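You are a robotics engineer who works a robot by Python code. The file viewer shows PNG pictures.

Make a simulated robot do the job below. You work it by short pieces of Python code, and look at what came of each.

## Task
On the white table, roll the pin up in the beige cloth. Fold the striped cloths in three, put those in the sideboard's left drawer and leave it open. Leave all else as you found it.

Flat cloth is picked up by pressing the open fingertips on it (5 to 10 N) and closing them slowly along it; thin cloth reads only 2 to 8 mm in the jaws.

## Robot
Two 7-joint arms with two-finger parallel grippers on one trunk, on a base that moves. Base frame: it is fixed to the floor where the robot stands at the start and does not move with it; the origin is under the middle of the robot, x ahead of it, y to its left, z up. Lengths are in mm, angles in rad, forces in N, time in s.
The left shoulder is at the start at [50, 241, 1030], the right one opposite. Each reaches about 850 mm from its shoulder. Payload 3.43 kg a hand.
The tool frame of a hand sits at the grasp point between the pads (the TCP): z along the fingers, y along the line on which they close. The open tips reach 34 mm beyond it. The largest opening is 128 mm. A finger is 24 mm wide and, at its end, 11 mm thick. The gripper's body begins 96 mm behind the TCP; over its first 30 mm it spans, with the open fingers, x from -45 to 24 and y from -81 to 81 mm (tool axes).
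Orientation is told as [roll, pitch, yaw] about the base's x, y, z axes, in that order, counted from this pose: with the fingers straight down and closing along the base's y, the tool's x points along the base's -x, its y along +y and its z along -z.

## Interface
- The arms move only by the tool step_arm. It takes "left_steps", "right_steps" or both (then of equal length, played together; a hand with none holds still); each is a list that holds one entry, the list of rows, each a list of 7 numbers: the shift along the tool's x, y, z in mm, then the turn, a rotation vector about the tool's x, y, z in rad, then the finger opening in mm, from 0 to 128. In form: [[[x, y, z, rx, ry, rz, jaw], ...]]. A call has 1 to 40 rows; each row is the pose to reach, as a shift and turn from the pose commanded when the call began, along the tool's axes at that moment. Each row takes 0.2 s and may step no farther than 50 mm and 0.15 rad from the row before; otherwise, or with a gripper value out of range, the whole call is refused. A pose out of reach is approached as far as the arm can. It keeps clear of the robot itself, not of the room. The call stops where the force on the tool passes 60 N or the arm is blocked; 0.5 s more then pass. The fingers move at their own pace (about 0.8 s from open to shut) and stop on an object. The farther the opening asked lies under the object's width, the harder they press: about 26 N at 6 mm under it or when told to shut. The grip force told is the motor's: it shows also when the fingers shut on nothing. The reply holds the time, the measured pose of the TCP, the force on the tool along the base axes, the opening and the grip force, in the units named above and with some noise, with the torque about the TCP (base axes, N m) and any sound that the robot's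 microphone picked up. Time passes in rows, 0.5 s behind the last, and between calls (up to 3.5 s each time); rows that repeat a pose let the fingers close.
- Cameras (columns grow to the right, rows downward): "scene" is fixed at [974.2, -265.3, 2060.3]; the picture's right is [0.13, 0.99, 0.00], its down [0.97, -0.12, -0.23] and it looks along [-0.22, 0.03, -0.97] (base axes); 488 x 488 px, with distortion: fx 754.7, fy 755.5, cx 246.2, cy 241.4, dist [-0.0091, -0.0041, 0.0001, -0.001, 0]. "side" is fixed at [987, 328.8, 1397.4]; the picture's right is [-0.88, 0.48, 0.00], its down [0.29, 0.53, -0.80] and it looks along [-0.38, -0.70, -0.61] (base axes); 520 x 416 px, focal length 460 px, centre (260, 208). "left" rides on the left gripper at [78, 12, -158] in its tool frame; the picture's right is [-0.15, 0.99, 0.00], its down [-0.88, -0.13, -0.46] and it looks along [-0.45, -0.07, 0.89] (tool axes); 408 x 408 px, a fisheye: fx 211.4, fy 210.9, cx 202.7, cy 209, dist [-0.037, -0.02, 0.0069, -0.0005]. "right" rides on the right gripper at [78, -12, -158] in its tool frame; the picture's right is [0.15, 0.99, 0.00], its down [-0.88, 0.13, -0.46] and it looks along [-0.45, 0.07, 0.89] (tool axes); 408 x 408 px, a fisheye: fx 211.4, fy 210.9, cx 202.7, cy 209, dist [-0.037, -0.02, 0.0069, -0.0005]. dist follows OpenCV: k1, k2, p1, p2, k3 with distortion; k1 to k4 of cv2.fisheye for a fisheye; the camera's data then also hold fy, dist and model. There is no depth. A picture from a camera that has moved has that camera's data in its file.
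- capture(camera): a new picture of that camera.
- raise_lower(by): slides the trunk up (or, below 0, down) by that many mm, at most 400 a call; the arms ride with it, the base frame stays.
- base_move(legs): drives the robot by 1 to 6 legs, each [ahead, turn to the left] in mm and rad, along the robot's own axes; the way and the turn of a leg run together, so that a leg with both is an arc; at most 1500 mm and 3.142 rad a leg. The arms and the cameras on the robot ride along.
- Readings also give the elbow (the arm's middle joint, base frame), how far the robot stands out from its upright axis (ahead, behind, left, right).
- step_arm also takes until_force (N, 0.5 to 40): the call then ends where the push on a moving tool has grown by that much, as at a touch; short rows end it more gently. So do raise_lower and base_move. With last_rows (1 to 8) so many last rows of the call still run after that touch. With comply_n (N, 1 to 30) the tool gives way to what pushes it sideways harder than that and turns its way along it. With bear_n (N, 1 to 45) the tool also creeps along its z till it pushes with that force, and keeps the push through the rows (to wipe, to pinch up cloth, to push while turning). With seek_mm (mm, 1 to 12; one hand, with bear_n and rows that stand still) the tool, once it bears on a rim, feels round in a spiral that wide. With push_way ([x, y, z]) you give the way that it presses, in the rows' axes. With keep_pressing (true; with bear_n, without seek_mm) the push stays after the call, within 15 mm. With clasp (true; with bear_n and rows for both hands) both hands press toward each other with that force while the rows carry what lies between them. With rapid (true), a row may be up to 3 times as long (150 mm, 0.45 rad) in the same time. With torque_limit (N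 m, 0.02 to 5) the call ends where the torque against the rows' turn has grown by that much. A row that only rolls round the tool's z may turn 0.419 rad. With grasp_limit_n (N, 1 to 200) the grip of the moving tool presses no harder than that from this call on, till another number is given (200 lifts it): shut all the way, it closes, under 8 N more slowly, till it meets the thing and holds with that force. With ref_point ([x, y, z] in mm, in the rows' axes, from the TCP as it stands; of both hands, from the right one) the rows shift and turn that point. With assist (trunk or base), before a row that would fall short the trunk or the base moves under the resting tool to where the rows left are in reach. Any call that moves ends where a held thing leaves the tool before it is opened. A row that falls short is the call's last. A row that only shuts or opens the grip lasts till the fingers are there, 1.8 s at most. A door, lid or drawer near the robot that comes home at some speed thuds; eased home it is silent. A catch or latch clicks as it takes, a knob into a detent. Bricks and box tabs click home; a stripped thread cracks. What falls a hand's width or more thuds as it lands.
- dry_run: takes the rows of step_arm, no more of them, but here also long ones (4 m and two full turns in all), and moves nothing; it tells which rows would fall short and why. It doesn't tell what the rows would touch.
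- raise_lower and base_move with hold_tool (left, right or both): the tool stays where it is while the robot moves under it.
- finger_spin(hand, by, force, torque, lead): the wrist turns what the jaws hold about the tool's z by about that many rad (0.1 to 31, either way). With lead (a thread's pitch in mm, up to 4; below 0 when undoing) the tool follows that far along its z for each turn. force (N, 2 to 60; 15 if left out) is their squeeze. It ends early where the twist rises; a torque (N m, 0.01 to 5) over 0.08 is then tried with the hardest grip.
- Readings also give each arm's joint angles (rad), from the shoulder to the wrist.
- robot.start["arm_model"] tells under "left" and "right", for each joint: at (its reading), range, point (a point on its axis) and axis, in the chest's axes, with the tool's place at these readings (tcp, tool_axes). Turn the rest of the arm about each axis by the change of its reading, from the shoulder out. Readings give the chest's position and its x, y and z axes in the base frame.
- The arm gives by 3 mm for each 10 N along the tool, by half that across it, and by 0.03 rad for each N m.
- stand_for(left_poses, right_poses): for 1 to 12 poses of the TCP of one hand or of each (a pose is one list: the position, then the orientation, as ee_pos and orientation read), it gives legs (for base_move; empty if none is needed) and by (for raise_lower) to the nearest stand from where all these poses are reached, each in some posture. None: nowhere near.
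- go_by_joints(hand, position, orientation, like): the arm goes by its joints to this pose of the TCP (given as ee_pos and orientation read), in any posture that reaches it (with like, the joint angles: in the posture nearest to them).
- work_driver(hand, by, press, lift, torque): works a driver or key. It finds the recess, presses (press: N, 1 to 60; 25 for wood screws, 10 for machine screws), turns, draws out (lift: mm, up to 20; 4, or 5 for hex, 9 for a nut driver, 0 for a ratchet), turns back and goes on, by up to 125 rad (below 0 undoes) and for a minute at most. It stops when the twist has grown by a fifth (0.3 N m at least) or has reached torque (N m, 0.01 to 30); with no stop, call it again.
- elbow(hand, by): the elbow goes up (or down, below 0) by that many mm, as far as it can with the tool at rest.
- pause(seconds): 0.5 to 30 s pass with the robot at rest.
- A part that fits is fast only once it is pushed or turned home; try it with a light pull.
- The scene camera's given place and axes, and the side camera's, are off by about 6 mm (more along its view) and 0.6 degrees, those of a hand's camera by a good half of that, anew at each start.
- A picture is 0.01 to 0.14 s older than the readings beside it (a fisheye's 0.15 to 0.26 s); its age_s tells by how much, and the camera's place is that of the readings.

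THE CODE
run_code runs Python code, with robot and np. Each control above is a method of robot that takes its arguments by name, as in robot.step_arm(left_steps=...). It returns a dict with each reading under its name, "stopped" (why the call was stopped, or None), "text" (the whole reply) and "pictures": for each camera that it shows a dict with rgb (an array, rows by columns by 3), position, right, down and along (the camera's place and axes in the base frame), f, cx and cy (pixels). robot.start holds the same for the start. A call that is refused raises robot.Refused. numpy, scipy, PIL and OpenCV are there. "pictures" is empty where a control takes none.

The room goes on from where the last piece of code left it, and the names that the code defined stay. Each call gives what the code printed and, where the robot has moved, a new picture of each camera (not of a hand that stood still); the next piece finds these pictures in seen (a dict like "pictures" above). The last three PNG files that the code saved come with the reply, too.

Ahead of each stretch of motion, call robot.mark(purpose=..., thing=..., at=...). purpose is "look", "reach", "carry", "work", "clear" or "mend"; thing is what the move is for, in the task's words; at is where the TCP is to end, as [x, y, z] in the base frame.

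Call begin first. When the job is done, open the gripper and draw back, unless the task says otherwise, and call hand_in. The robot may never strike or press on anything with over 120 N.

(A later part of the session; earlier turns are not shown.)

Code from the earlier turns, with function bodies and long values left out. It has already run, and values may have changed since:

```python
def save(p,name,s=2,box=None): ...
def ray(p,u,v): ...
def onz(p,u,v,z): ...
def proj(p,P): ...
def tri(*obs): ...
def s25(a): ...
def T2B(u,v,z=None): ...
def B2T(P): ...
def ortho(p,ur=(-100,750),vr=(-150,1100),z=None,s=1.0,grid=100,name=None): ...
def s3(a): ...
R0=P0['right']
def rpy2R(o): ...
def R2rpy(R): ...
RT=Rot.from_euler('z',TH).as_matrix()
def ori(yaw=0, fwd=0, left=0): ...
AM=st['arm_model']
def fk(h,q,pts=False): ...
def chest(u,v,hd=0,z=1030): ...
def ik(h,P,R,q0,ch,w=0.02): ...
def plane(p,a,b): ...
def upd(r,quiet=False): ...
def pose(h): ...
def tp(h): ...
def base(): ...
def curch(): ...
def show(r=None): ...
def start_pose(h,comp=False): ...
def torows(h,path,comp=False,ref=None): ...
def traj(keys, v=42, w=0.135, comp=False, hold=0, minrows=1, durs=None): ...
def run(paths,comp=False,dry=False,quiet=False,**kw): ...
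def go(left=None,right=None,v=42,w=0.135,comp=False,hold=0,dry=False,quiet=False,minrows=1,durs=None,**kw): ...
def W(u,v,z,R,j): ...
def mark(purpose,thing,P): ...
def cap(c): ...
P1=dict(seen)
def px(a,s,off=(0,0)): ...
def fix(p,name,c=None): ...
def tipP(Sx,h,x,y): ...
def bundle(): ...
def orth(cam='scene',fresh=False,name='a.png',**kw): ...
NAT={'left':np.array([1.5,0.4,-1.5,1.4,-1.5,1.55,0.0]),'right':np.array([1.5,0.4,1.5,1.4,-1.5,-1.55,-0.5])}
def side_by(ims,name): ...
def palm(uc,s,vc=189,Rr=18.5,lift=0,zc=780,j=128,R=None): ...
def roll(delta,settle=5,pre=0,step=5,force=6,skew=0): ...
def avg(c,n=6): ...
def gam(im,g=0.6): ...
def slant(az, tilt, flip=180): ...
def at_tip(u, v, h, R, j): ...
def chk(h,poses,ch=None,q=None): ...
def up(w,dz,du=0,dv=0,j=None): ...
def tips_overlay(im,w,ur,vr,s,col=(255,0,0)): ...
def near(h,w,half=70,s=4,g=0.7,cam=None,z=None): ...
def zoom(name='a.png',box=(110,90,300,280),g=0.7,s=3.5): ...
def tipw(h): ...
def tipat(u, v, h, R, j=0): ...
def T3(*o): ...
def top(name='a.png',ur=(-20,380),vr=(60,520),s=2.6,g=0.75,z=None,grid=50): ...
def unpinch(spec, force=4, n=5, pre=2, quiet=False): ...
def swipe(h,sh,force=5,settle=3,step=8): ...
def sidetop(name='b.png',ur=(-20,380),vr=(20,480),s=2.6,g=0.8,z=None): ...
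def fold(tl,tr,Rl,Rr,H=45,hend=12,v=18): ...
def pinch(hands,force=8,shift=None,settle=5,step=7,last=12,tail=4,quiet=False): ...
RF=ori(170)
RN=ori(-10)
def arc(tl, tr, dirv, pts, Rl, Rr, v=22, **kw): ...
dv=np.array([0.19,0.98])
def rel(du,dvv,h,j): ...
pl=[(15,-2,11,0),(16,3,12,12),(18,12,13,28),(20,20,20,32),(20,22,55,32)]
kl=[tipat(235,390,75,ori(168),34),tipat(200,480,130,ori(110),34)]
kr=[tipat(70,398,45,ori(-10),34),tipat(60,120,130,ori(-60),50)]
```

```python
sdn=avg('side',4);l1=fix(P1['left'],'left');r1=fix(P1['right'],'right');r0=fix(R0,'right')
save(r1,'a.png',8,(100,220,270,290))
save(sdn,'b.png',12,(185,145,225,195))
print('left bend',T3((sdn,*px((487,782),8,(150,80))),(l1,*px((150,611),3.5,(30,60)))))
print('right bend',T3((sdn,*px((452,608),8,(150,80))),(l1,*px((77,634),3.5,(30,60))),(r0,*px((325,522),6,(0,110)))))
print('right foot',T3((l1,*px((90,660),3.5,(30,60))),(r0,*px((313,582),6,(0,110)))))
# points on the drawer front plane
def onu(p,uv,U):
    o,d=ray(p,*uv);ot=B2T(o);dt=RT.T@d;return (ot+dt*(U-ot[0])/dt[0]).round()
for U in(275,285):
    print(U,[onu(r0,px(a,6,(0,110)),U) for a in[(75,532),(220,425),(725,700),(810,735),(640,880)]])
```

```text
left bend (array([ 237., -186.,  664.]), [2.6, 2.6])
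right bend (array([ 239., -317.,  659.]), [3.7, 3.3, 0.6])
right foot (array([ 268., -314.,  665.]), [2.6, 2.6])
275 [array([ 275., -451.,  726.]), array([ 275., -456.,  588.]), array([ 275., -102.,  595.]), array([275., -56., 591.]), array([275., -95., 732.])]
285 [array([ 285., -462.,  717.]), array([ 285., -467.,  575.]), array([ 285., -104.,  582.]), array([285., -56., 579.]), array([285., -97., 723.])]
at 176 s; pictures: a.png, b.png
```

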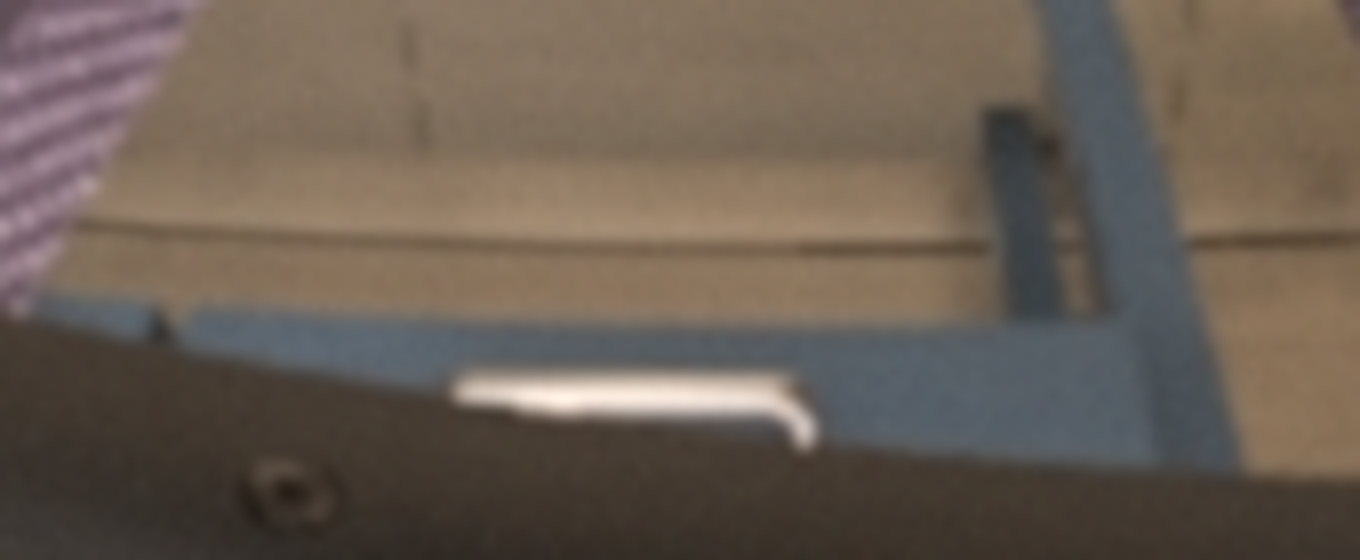

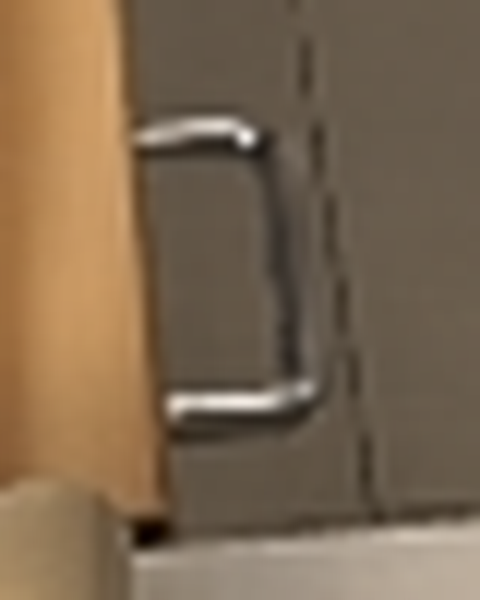

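```python
def hpose(u,R,j,back=0,v=-251,z=662):
    return (T2B(u,v,z)-R@np.array([0,0,19.+back]),R,j)
for yaw in(90,-90):
    RH=ori(yaw,50);print(yaw)
    chk('right',[tipat(60,-50,130,ori(yaw*0.3,20)),hpose(238,RH,36,70),hpose(238,RH,36),hpose(120,RH,0),hpose(-10,RH,0)])
print(AM['left']['tcp'])
q=chk('right',[tipat(232,327,5,ori(79))],q=NAT['right']);q2=chk('left',[tipat(50,365,5,ori(79))])
for c in[(-290,0,-25),(-270,-60,-20),(-250,-100,-15)]:
    ch=chest(*c);print(c)
    chk('right',[tipat(200,-331,-155,ori(0)),tipat(100,-331,-155,ori(0))],ch,q);chk('left',[tipat(200,-171,-155,ori(0)),tipat(100,-171,-155,ori(0))],ch,q2)
```

```text
90
r [ 48. -50. 922.] [ 1.78  1.31 -1.31  2.3   1.66 -1.64  0.35] err 0 0.0 elbow [-230. -256. 1049.]
r [ 170. -251.  719.] [ 1.34  1.47 -1.82  1.73  1.13 -0.25 -1.18] err 0 0.0 elbow [-279. -259. 1008.]
r [ 223. -251.  674.] [ 1.26  1.24 -1.81  1.48  1.12 -0.16 -1.14] err 0 0.0 elbow [-214. -252.  983.]
r [ 105. -251.  674.] [ 1.22  1.57 -1.89  1.8   0.36 -0.09 -0.47] err 0 0.0 elbow [-312. -257. 1012.]
r [ -25. -251.  674.] [ 1.4   1.96 -2.19  1.99  0.27  0.05 -0.61] err 0 0.0 elbow [-424. -219. 1030.]
-90
r [ 48. -50. 922.] [ 1.79  1.31 -1.33  2.3   1.67 -1.63  1.3 ] err 0 0.0 elbow [-230. -256. 1050.]
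r [ 170. -251.  719.] [ 1.18  1.47 -1.65  1.73  1.15 -0.26  1.93] err 0 0.0 elbow [-281. -259. 1003.]
r [ 223. -251.  674.] [ 1.14  1.25 -1.67  1.48  1.17 -0.2   1.92] err 0 0.0 elbow [-219. -252.  974.]
r [ 105. -251.  674.] [ 1.09  1.57 -1.76  1.8   0.35 -0.09  2.68] err 0 0.0 elbow [-312. -257. 1012.]
r [ -25. -251.  674.] [ 1.4   1.96 -2.19  1.99  0.28  0.05  2.52] err 0 0.0 elbow [-424. -219. 1030.]
[505.6, 50.0, -57.0]
r [232. 327. 800.] [ 1.55 -0.27 -1.47  0.84  1.48 -1.63 -0.45] err 0 0.0 elbow [  37.   99. 1019.]
l [ 50. 365. 800.] [ 1.58  0.7  -1.54  2.31 -1.54  1.59  0.03] err 0 0.0 elbow [  97.  662. 1028.]
(-290, 0, -25)
r [ 200. -331.  640.] [ 1.27  0.14 -1.53  0.82  1.35 -1.37  0.26] err 0 0.0 elbow [ -88. -387.  939.]
r [ 100. -331.  640.] [ 1.23  0.49 -1.56  1.46  1.28 -1.39  0.55] err 0 0.0 elbow [-160. -469.  935.]
l [ 200. -171.  640.] [ 1.35  0.21 -1.73  1.2  -1.7   1.3  -1.68] err 0 0.0 elbow [148. 113. 959.]
l [ 100. -171.  640.] [ 1.34  0.22 -1.77  1.53 -1.8   1.32 -1.34] err 0 0.0 elbow [147. 115. 955.]
(-270, -60, -20)
r [ 200. -331.  640.] [ 1.23  0.3  -1.51  1.18  1.28 -1.41  0.55] err 0 0.0 elbow [ -62. -468.  930.]
r [ 100. -331.  640.] [ 1.17  0.56 -1.54  1.69  1.21 -1.43  0.8 ] err 0 0.0 elbow [-120. -530.  925.]
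l [ 200. -171.  640.] [ 1.36  0.29 -1.77  1.4  -1.73  1.29 -1.64] err 0 0.0 elbow [161. 114. 963.]
l [ 100. -171.  640.] [ 1.34  0.28 -1.8   1.71 -1.84  1.32 -1.3 ] err 0 0.0 elbow [159. 113. 956.]
(-250, -100, -15)
r [ 200. -331.  640.] [ 1.18  0.41 -1.49  1.42  1.23 -1.44  0.75] err 0 0.0 elbow [ -30. -519.  920.]
r [ 100. -331.  640.] [ 1.11  0.63 -1.52  1.86  1.15 -1.47  0.98] err 0 0.0 elbow [ -80. -568.  915.]
l [ 200. -171.  640.] [ 1.37  0.3  -1.79  1.5  -1.75  1.28 -1.63] err 0 0.0 elbow [164. 114. 965.]
l [ 100. -171.  640.] [ 1.34  0.29 -1.83  1.81 -1.87  1.32 -1.29] err 0 0.0 elbow [162. 112. 956.]
at 176 s; pictures: none, as the robot has not moved
```

```python
RH=ori(90,40)
def hpose(u,R,j,back=0,v=-251,z=662):
    return (T2B(u,v,z)-R@np.array([0,0,21.+back]),R,j)
k=[tipat(90,-120,100,ori(30,22),36),hpose(238,RH,32,70)]
mark('reach','left drawer',hpose(238,RH,32)[0])
go(right=k,dry=True)
go(right=k)
save(avg('right',3),'a.png',4,(80,60,380,290))
```

```text
DRY 23 rows: every row is in reach
t 181.4 stopped None base [-276.8  293.1  -10.4] chest z 1023.6
  l [199.2 479.8 923.2] z [ 0.01 -0.   -1.  ] x [ 0.34 -0.94  0.  ] F [ 0.  -0.3 -0.2] w 34.4 g 0.1 q [ 1.81  0.95 -1.44  1.82 -1.35  1.84 -0.13]
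  r [ 179.1 -252.4  733.1] z [ 0.64 -0.01 -0.77] x [-0.   -1.    0.01] F [0.6 2.3 0.5] w 32.9 g 0.1 q [ 1.36  1.41 -1.68  1.68  1.37 -0.57 -1.39]
  | right joints allow a turn about the tool's z of: [4.363, -1.571]
at 181 s; pictures: scene, right, side, a.png
```

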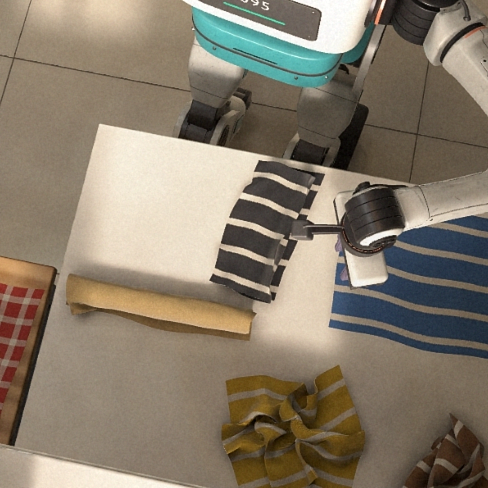

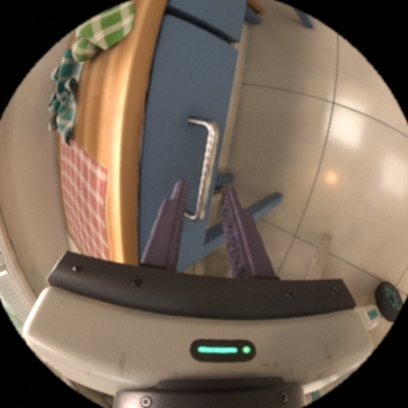

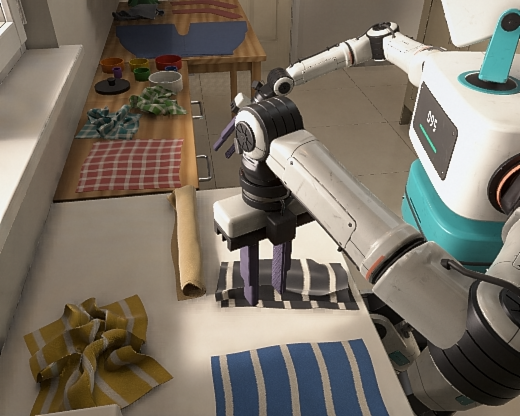

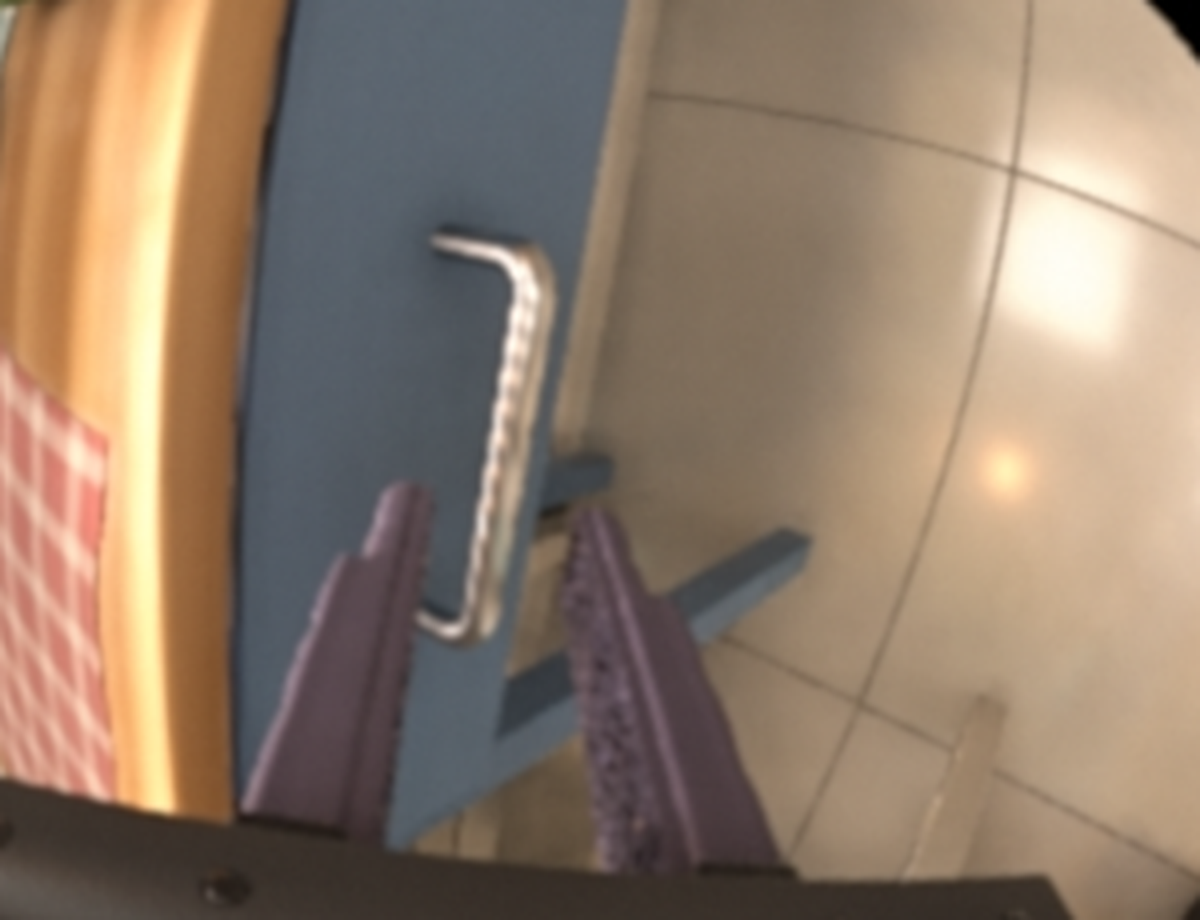

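```python
rr=avg('right',3);o4=(80,60)
print('right bend',T3((rr,*px((530,262),4,o4)),(sdn,*px((255,135),12,(185,145)))))
print('left bend',T3((rr,*px((478,628),4,o4)),(sdn,*px((300,395),12,(185,145)))))
print('right foot',T3((rr,*px((430,238),4,o4)),(l1,*px((90,660),3.5,(30,60))),(r0,*px((313,582),6,(0,110)))))
pl_=[plane(rr,px((532,300),4,o4),px((486,590),4,o4)),plane(sdn,px((268,170),12,(185,145)),px((295,370),12,(185,145))),plane(r0,px((340,530),6,(0,110)),px((500,622),6,(0,110)))]
for vv in(-200,-251,-300):
    A=np.array([[n@RT[:,0],n[2]] for n,o in pl_]);b=np.array([n@(o-T2B(0,vv,0)) for n,o in pl_]);x=np.linalg.lstsq(A,b,rcond=None)[0];print(vv,x,A@x-b)
print([onu(rr,px(a,4,o4),275) for a in[(430,238),(240,420),(560,420),(497,740)]])
```

```text
right bend (array([ 240., -316.,  661.]), [2.4, 2.4])
left bend (array([ 238., -193.,  660.]), [2.5, 2.5])
right foot (array([ 270., -316.,  665.]), [3.5, 4.4, 0.9])
-200 [240.27 656.81] [ 2.83 -0.24 -2.65]
-251 [240.   656.53] [ 2.13 -0.18 -2.  ]
-300 [239.73 656.26] [ 1.46 -0.12 -1.36]
[array([ 275., -317.,  665.]), array([ 275., -264.,  731.]), array([ 275., -246.,  573.]), array([275., -83., 575.])]
at 181 s; pictures: none, as the robot has not moved
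```

```python
hp=lambda u,j,b=0: hpose(u,RH,j,b,-254,659.5)
go(right=[hp(239.5,32,25),hp(239.5,32)],v=16,quiet=True)
go(right=[hp(239.5,0)])
mark('work','left drawer',hp(40,0)[0])
P,R=pose('right')
def pull(d,step,**kw):
    P,R=pose('right');n=int(np.ceil(d/step))+1;rows=[]
    for i in range(1,n+1):
        x=i/n;f=0.5*x+0.5*(3*x*x-2*x**3);rows.append([*map(float,R.T@(RT@np.array([-d*f,0,0]))),0,0,0,0])
    return upd(robot.step_arm(right_steps=[rows],**kw))
pull(150,15,comply_n=8)
```

```text
t 183.8 stopped None base [-276.8  293.2  -10.4] chest z 1023.5
  l [199.1 479.9 923.2] z [ 0. -0. -1.] x [ 0.35 -0.94  0.  ] F [-0.1 -0.4 -0.1] w 34.4 g 0.1 q [ 1.81  0.95 -1.44  1.82 -1.35  1.84 -0.13]
  r [ 225.3 -252.7  674.6] z [ 0.64  0.01 -0.77] x [ 0. -1. -0.] F [ 0.1  3.  -0.1] w 11.8 g 26.0 q [ 1.25  1.2  -1.69  1.42  1.45 -0.45 -1.48]
  | right joints allow a turn about the tool's z of: [4.538, -1.571]
t 186.5 stopped None base [-276.7  293.1  -10.4] chest z 1023.6
  l [200.  479.6 922.7] z [ 0. -0. -1.] x [ 0.35 -0.94  0.  ] F [-0.4  0.1  0.2] w 34.4 g 0.1 q [ 1.81  0.95 -1.44  1.82 -1.35  1.84 -0.13]
  r [  84.1 -251.6  674.5] z [ 0.66  0.01 -0.75] x [ 0.01 -1.   -0.  ] F [16.3  2.8 -1.5] w 11.8 g 26.0 q [ 1.13  1.62 -1.72  1.84  1.24 -0.29 -1.34]
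  | right joints allow a turn about the tool's z of: [4.363, -1.571]
at 186 s; pictures: scene, right, side
```

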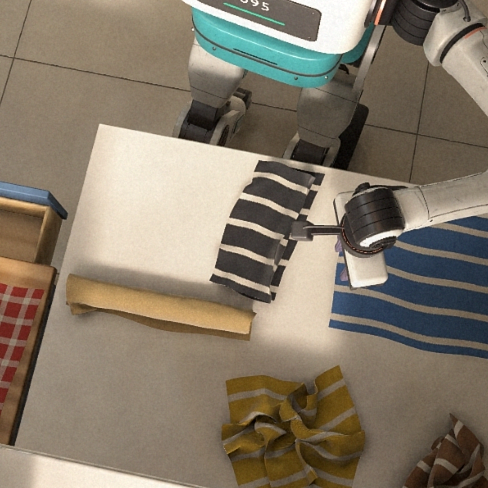

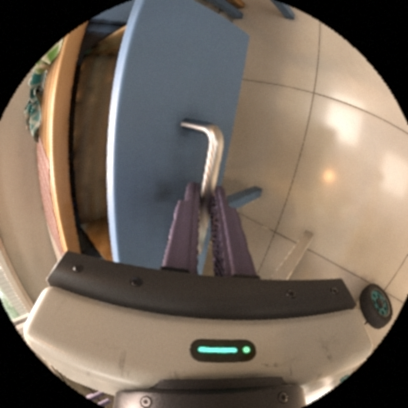

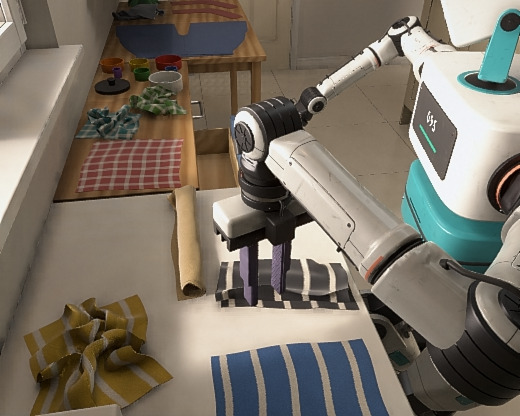

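```python
pull(130,6,comply_n=8,until_force=12)
```

```text
t 191.5 stopped stopped in row 19 (right hand): the force on the tool changed by as much as was asked; the commanded pose now lies on the row's line, as far along as the tool got base [-277.2  293.1  -10.4] chest z 1023.8
  l [199.2 479.1 922.9] z [ 0. -0. -1.] x [ 0.34 -0.94  0.  ] F [-0.3  0.8  0.5] w 34.4 g 0.1 q [ 1.81  0.95 -1.44  1.82 -1.35  1.84 -0.13]
  r [ -17.  -251.3  676.3] z [ 0.66  0.01 -0.75] x [ 0.01 -1.   -0.  ] F [-0.7 -1.7 -0.2] w 11.8 g 25.9 q [ 0.91  1.87 -1.71  2.    1.5  -0.06 -1.68]
  | right joints allow a turn about the tool's z of: [4.712, -5.585] | stopped in row 19 (right hand): the force on the tool changed by as much as was asked; the commanded pose now lies on the row's line, as far along as the tool got
at 192 s; pictures: scene, right, side
```

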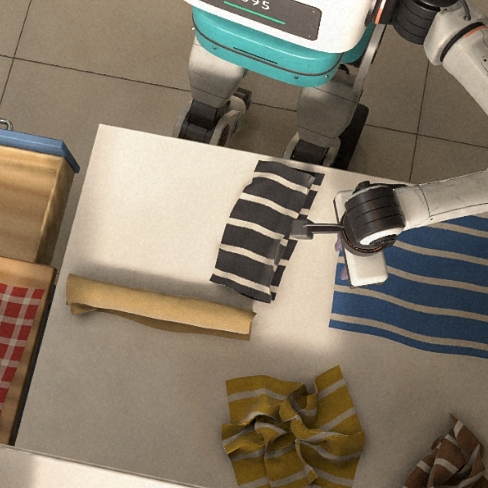

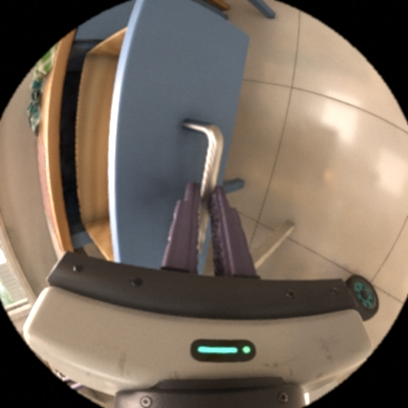

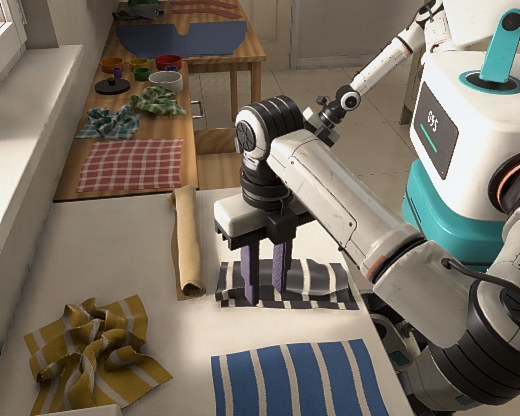

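```python
P,R=pose('right')
mark('clear','left drawer',tipat(140,-170,130,ori(85))[0])
go(right=[(P,R,34)],quiet=True)
k=[(P-R@np.array([0,0,45.]),R,34),W(-20,-240,830,ori(90,22),36),tipat(140,-170,120,ori(85),36)]
go(right=k)
save(avg('right',3),'a.png',3)
```

```text
t 195.4 stopped None base [-276.8  293.2  -10.4] chest z 1024.0
  l [199.1 479.7 923.1] z [ 0. -0. -1.] x [ 0.34 -0.94  0.  ] F [ 0.6  0.8 -0.2] w 34.4 g 0.1 q [ 1.81  0.95 -1.44  1.82 -1.35  1.84 -0.13]
  r [ 140.6 -170.   914.9] z [-0. -0. -1.] x [-0.09 -1.    0.  ] F [-1.   0.5 -1.6] w 36.6 g 0.0 q [ 1.52  0.96 -1.08  1.45  1.48 -2.02 -1.2 ]
  | right joints allow a turn about the tool's z of: [4.189, -1.745]
at 195 s; pictures: scene, right, side, a.png
```

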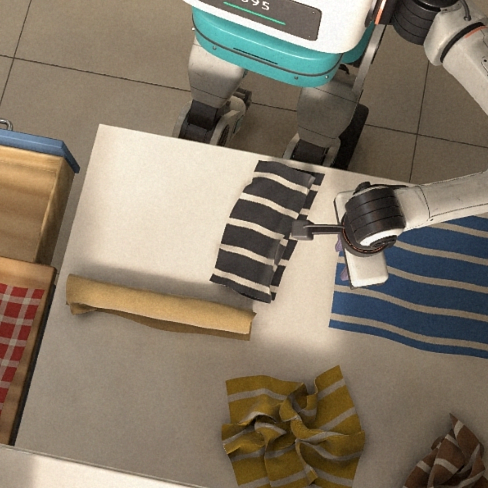

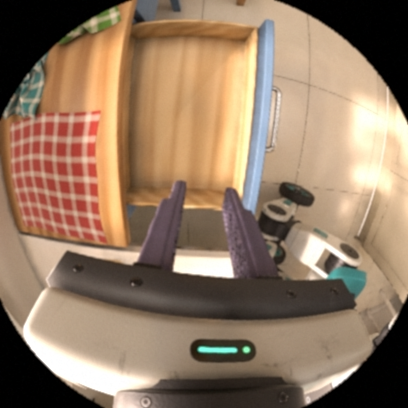

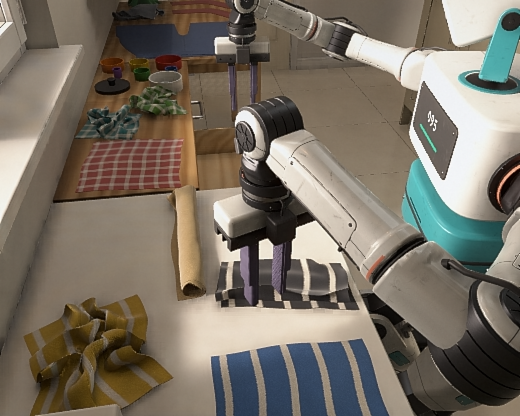

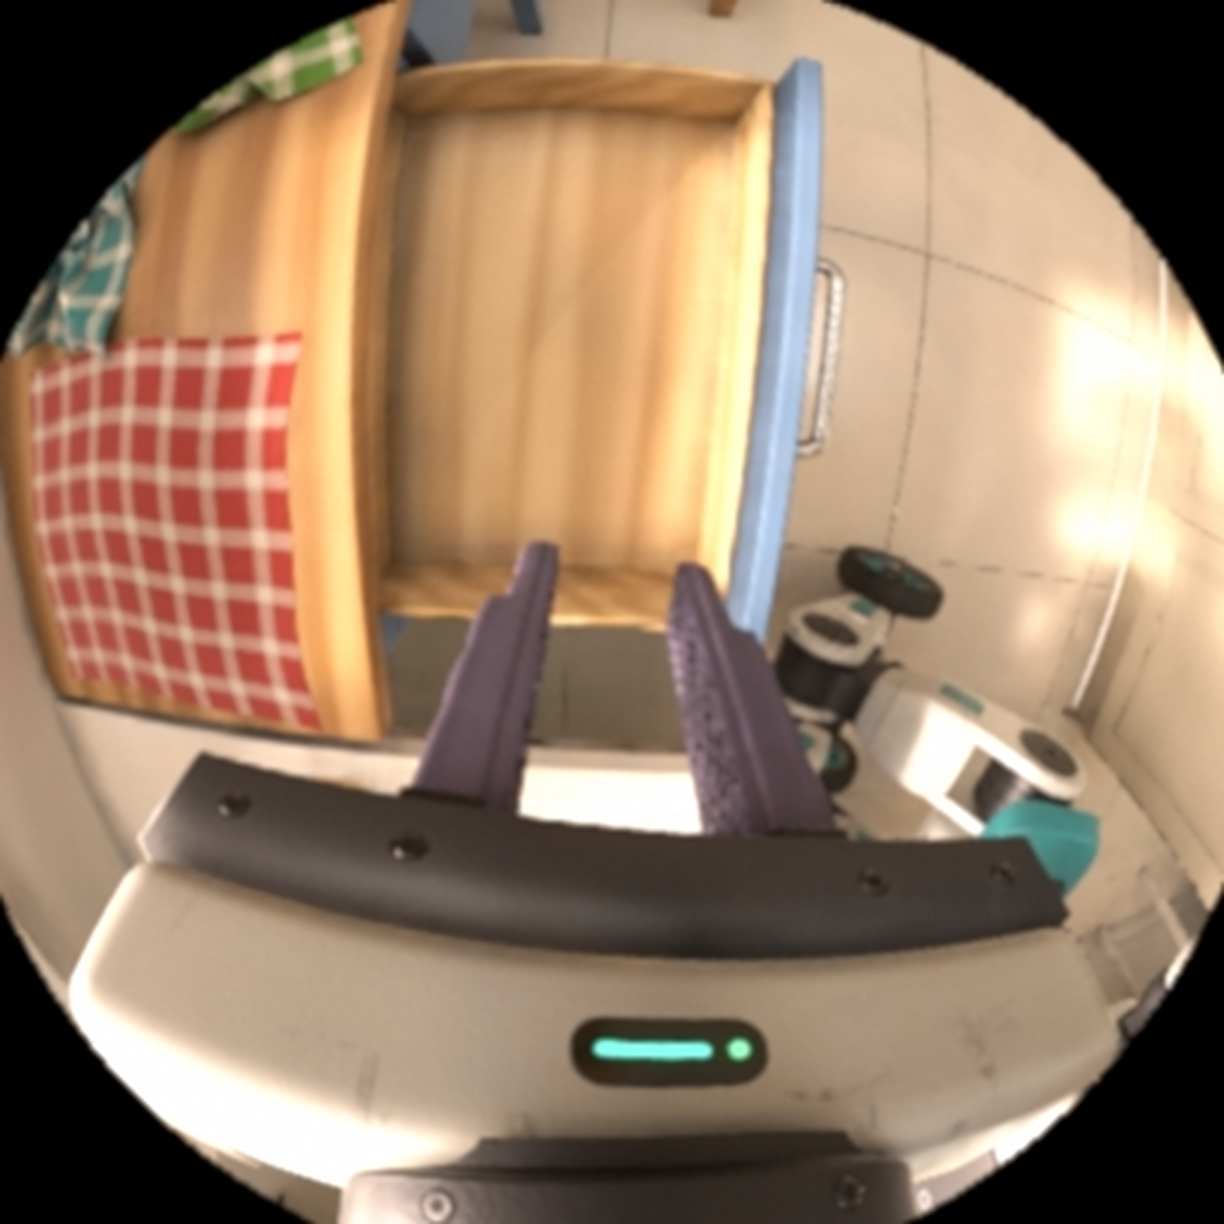

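```python
rd=avg('right',3);sd2=avg('side',3);sc2=avg('scene',3)
save(sd2,'b.png',9,(180,135,280,200))
for z in(600,700):
    print(z,[B2T(onz(rd,*px(a,3),z)).round() for a in[(735,122),(408,112),(390,565),(700,570)]] if z==600 else [B2T(onz(rd,*px(a,3),z)).round() for a in[(770,88),(400,80),(385,605),(660,622)]])
side_by([ortho(rd,ur=(-20,340),vr=(-500,20),z=600,s=1.3,grid=50),ortho(rd,ur=(-20,340),vr=(-500,20),z=700,s=1.3,grid=50)],'a.png')
save(sc2,'c.png',7,(0,110,110,280))
```

```text
600 [array([  61., -436.,  600.]), array([ 309., -444.,  600.]), array([317., -59., 600.]), array([ 61., -66., 600.])]
700 [array([  58., -429.,  700.]), array([ 283., -431.,  700.]), array([287., -70., 700.]), array([101., -67., 700.])]
at 195 s; pictures: b.png, a.png, c.png
```

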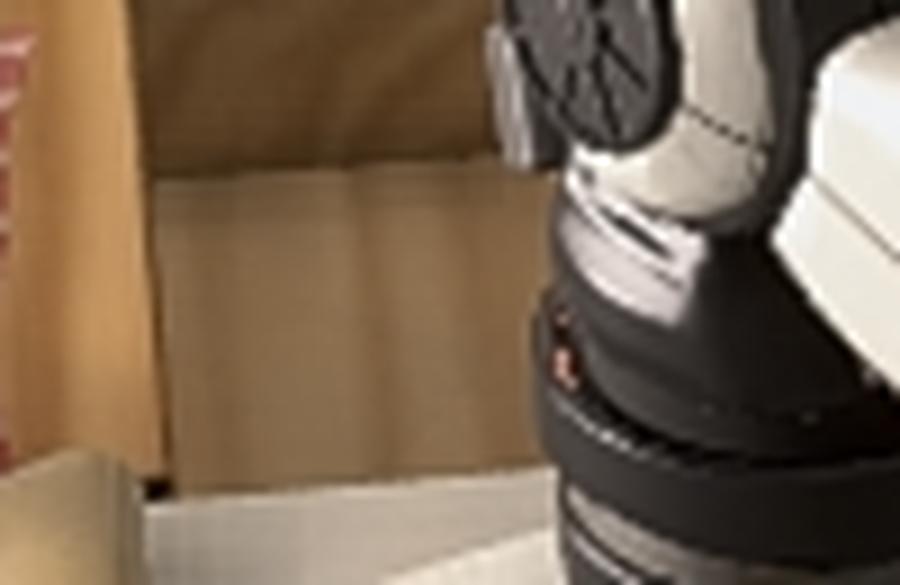

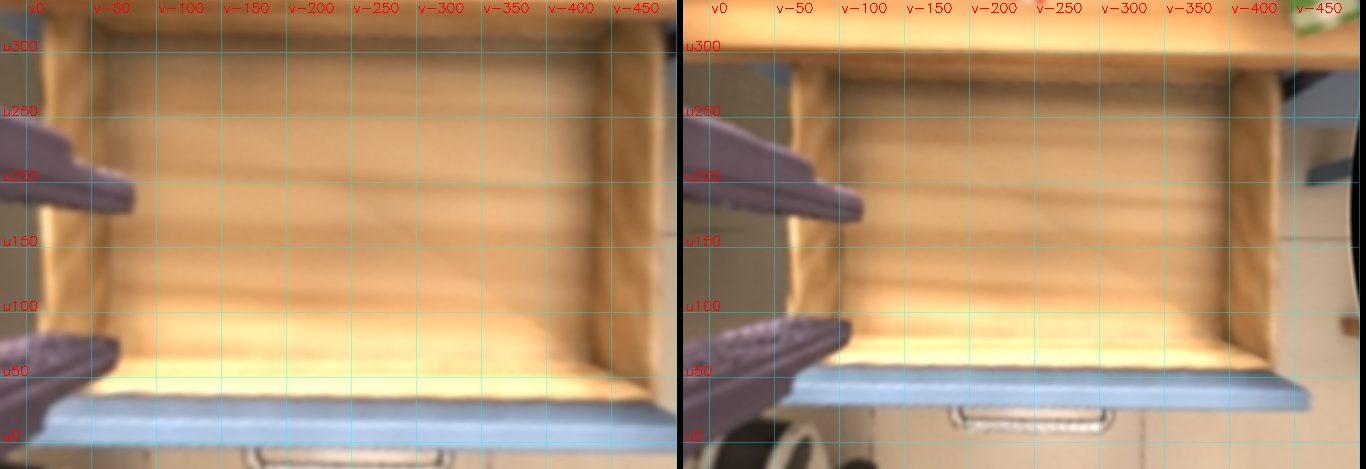

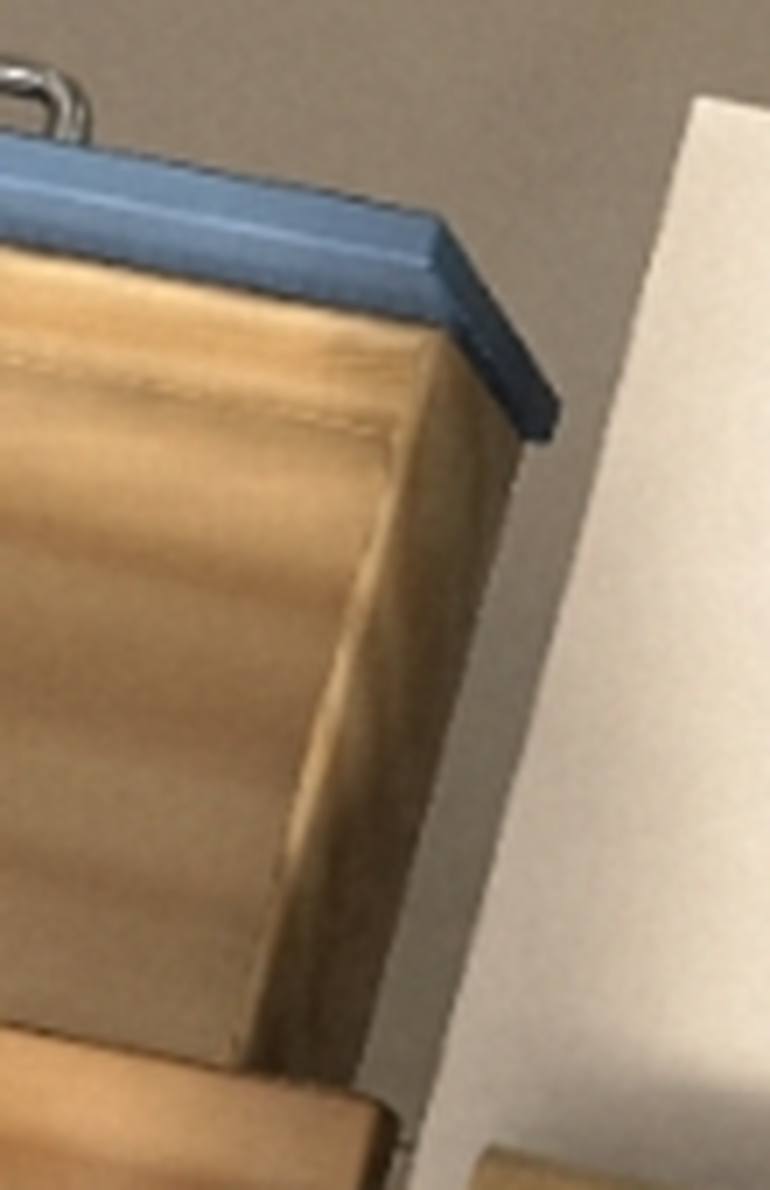

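```python
pl_=[plane(rd,px((690,118),3),px((430,110),3)),plane(sd2,px((160,178),9,(180,135)),px((490,160),9,(180,135)))]
for uu in(150,220):
    A=np.array([[n@RT[:,1],n[2]] for n,o in pl_]);b=np.array([n@(o-T2B(uu,0,0)) for n,o in pl_]);print(np.linalg.solve(A,b))
print('front top',T3((sc2,*px((437,215),7,(0,110))),(rd,*px((765,650),3))))
# strip ends
def endposes(c_far,c_near,j=36,m=8,lean=6):
    # c_far,c_near: middles of the strip's ends (u,v); right hand takes the far end
    a=np.array(c_far,float);b=np.array(c_near,float);d=(a-b)/np.linalg.norm(a-b);az=np.degrees(np.arctan2(d[1],d[0]))
    pr=a-d*(m+j/2);pl=b+d*(m+j/2)
    Rl=slant(az-90,lean,180);Rr=slant(az+90,lean,0)
    return at_tip(*pl,6,Rl,j),at_tip(*pr,6,Rr,j),d
gl,gr,dstrip=endposes((252,328),(19,362))
print(B2T(gl[0]),B2T(gr[0]),RT.T@gl[1],RT.T@gr[1])
kl=[tipat(110,450,110,ori(95),36),up(gl,40),gl];kr=[tipat(225,170,110,ori(82),36),up(gr,40),gr]
sh=lambda w,s:(w[0]+RT@np.r_[dstrip*s,0],w[1],0)
go(left=kl+[sh(gl,18)],right=kr+[sh(gr,-18)],dry=True)
chk('right',[gr]);chk('left',[gl])
```

```text
[-438.29  595.88]
[-441.42  596.1 ]
front top (array([ 33., -59., 718.]), [0.4, 0.4])
[ 43.52 349.95 802.07] [227.48 340.05 802.07] [[-0.14 -0.99 -0.02]
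 [-0.98  0.14 -0.1 ]
 [ 0.1  -0.   -0.99]] [[-0.14 -0.99  0.02]
 [-0.98  0.14  0.1 ]
 [-0.1   0.   -0.99]]
DRY 17 rows: every row is in reach
r [227. 340. 802.] [ 1.42 -0.24 -1.26  0.95  1.3  -1.67 -0.47] err 0 0.0 elbow [ 36.  86. 986.]
l [ 44. 350. 802.] [ 1.56  0.74 -1.51  2.34 -1.55  1.51  0.07] err 0 0.0 elbow [  91.  671. 1022.]
at 195 s; pictures: scene, side
```

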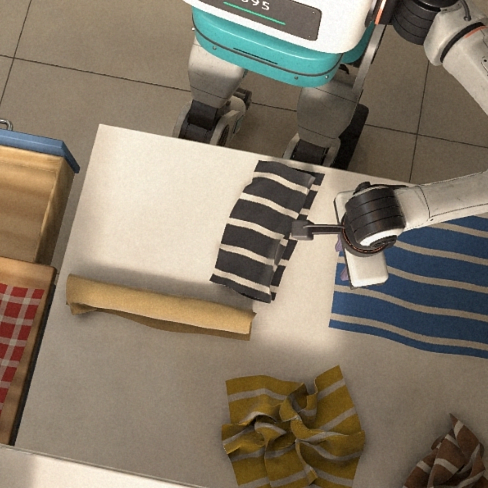

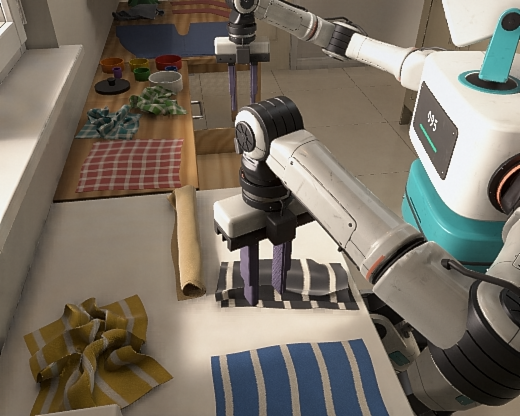

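```python
for lean in(0,6,12):
    gl,gr,dstrip=endposes((251,328),(19,364),38,10,lean)
    kl=[tipat(110,450,110,ori(95),38),up(gl,40),gl];kr=[tipat(225,170,110,ori(82),38),up(gr,40),gr]
    for s_ in(17,24,32):
        r=robot.dry_run(**{h+'_steps':[torows(h,p)] for h,p in traj({'left':kl+[sh(gl,s_)],'right':kr+[sh(gr,-s_)]}).items()})
        print(lean,round(np.linalg.norm((gl[0]-gr[0]))-2*s_),r['text'][:150])
```

```text
0 143 every row is in reach
0 129 every row is in reach
0 113 every row is in reach
6 144 every row is in reach
6 130 every row is in reach
6 114 every row is in reach
12 143 every row is in reach
12 129 every row is in reach
12 113 every row is in reach
at 195 s; pictures: scene, side
```

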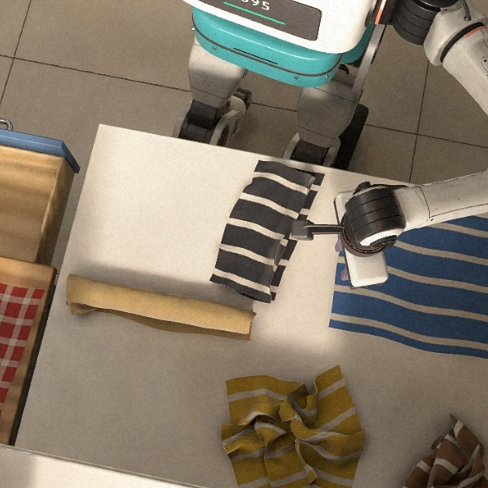

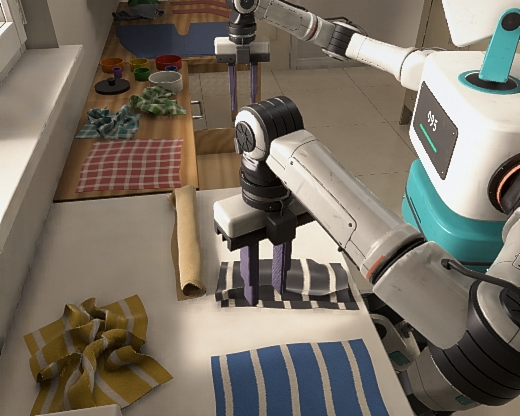

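```python
gl,gr,dstrip=endposes((251,328),(19,364),37,9,0)
kl=[tipat(110,470,105,ori(95),37),up(gl,26)];kr=[tipat(228,150,105,ori(82),37),up(gr,26)]
mark('reach','black striped cloth',gl[0])
go(left=kl,right=kr)
side_by([near('left',gl,g=1.2),near('right',gr,g=0.9)],'a.png')
```

```text
t 198.8 stopped None base [-276.8  293.2  -10.4] chest z 1023.3
  l [ 46.1 359.6 826.8] z [ 0.  0. -1.] x [-0.15 -0.99 -0.  ] F [1.4 0.7 0.5] w 37.4 g 0.0 q [ 1.67  0.67 -1.51  2.3  -1.44  1.61  0.09]
  r [222.1 332.7 827.1] z [-0.  0. -1.] x [-0.14 -0.99 -0.  ] F [-0.5 -1.3  0.5] w 36.6 g 0.1 q [ 1.61 -0.27 -1.48  0.88  1.56 -1.66 -0.46]
  | left joints allow a turn about the tool's z of: [2.967, -2.967] | right joints allow a turn about the tool's z of: [3.316, -2.443]
at 199 s; pictures: scene, right, left, side, a.png
```

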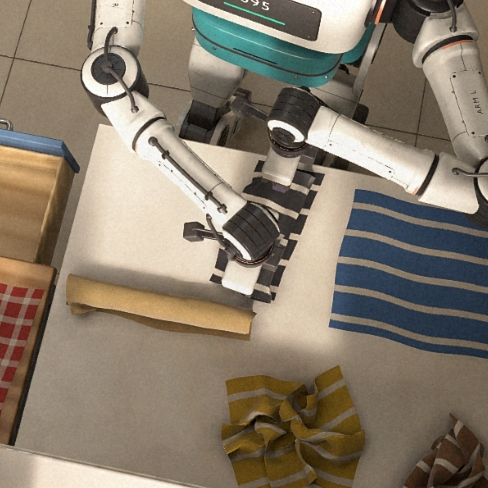

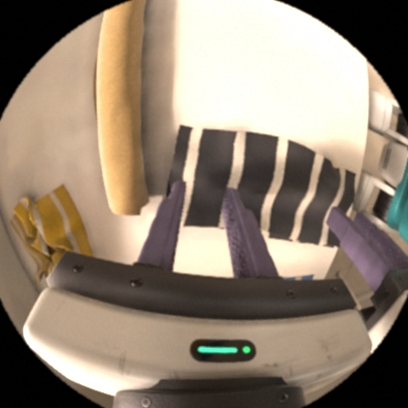

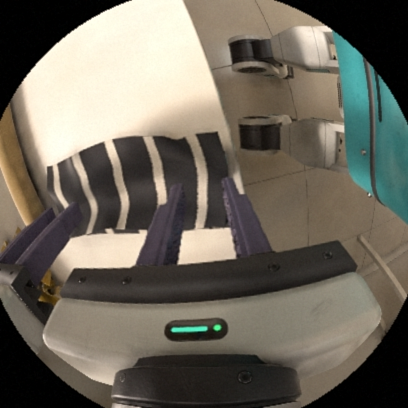

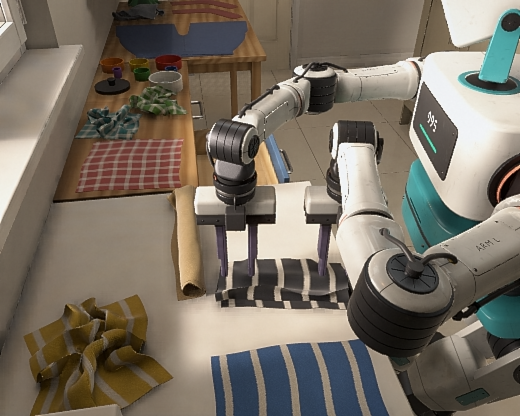

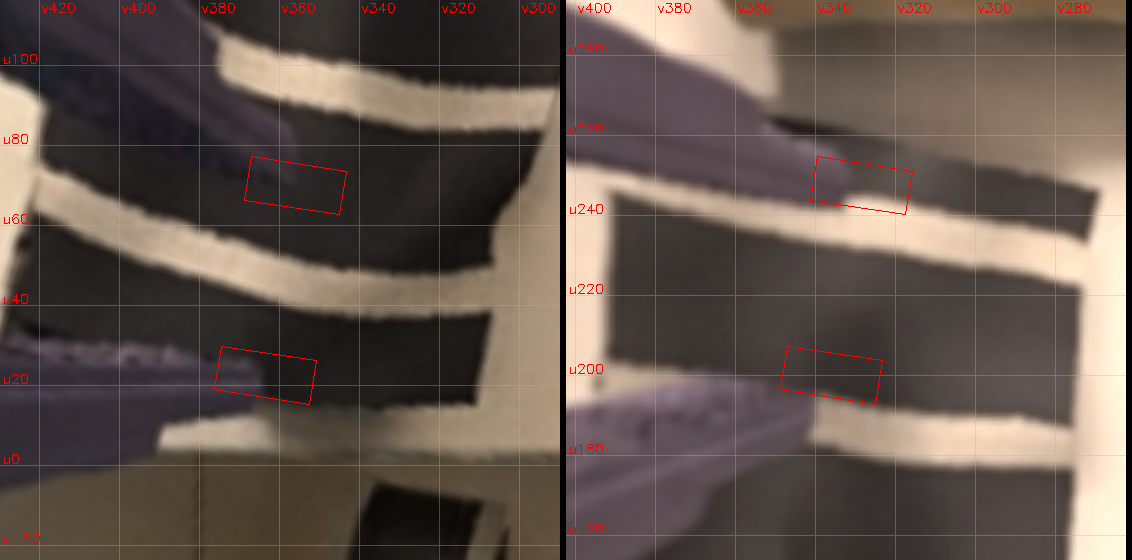

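```python
go(left=[gl],right=[gr],v=10,quiet=True)
mark('work','black striped cloth',gl[0])
pinch(['left','right'],9,{'left':dstrip*14,'right':-dstrip*14},settle=5)
zoom('b.png',g=1.0,box=(70,90,350,290),s=2.4)
save(gam(avg('side')['rgb'],0.8),'a.png',6,(200,200,380,330))
```

```text
t 203.7 stopped None base [-276.8  293.2  -10.4] chest z 1024.8
  l [ 59.3 356.9 797.5] z [-0.   -0.01 -1.  ] x [-0.15 -0.99  0.01] F [-2.4  0.5  9.6] w 2.6 g 15.2 q [ 1.6   0.69 -1.56  2.26 -1.54  1.57  0.04]
  r [210.9 334.3 797.4] z [ 0.01 -0.   -1.  ] x [-0.16 -0.99  0.  ] F [ 4.1  0.5 10. ] w 0.0 g 2.5 q [ 1.56 -0.24 -1.52  0.97  1.53 -1.61 -0.39]
  | left joints allow a turn about the tool's z of: [2.967, -2.967] | right joints allow a turn about the tool's z of: [3.316, -2.618]
at 204 s; pictures: scene, right, left, side, b.png, a.png
```

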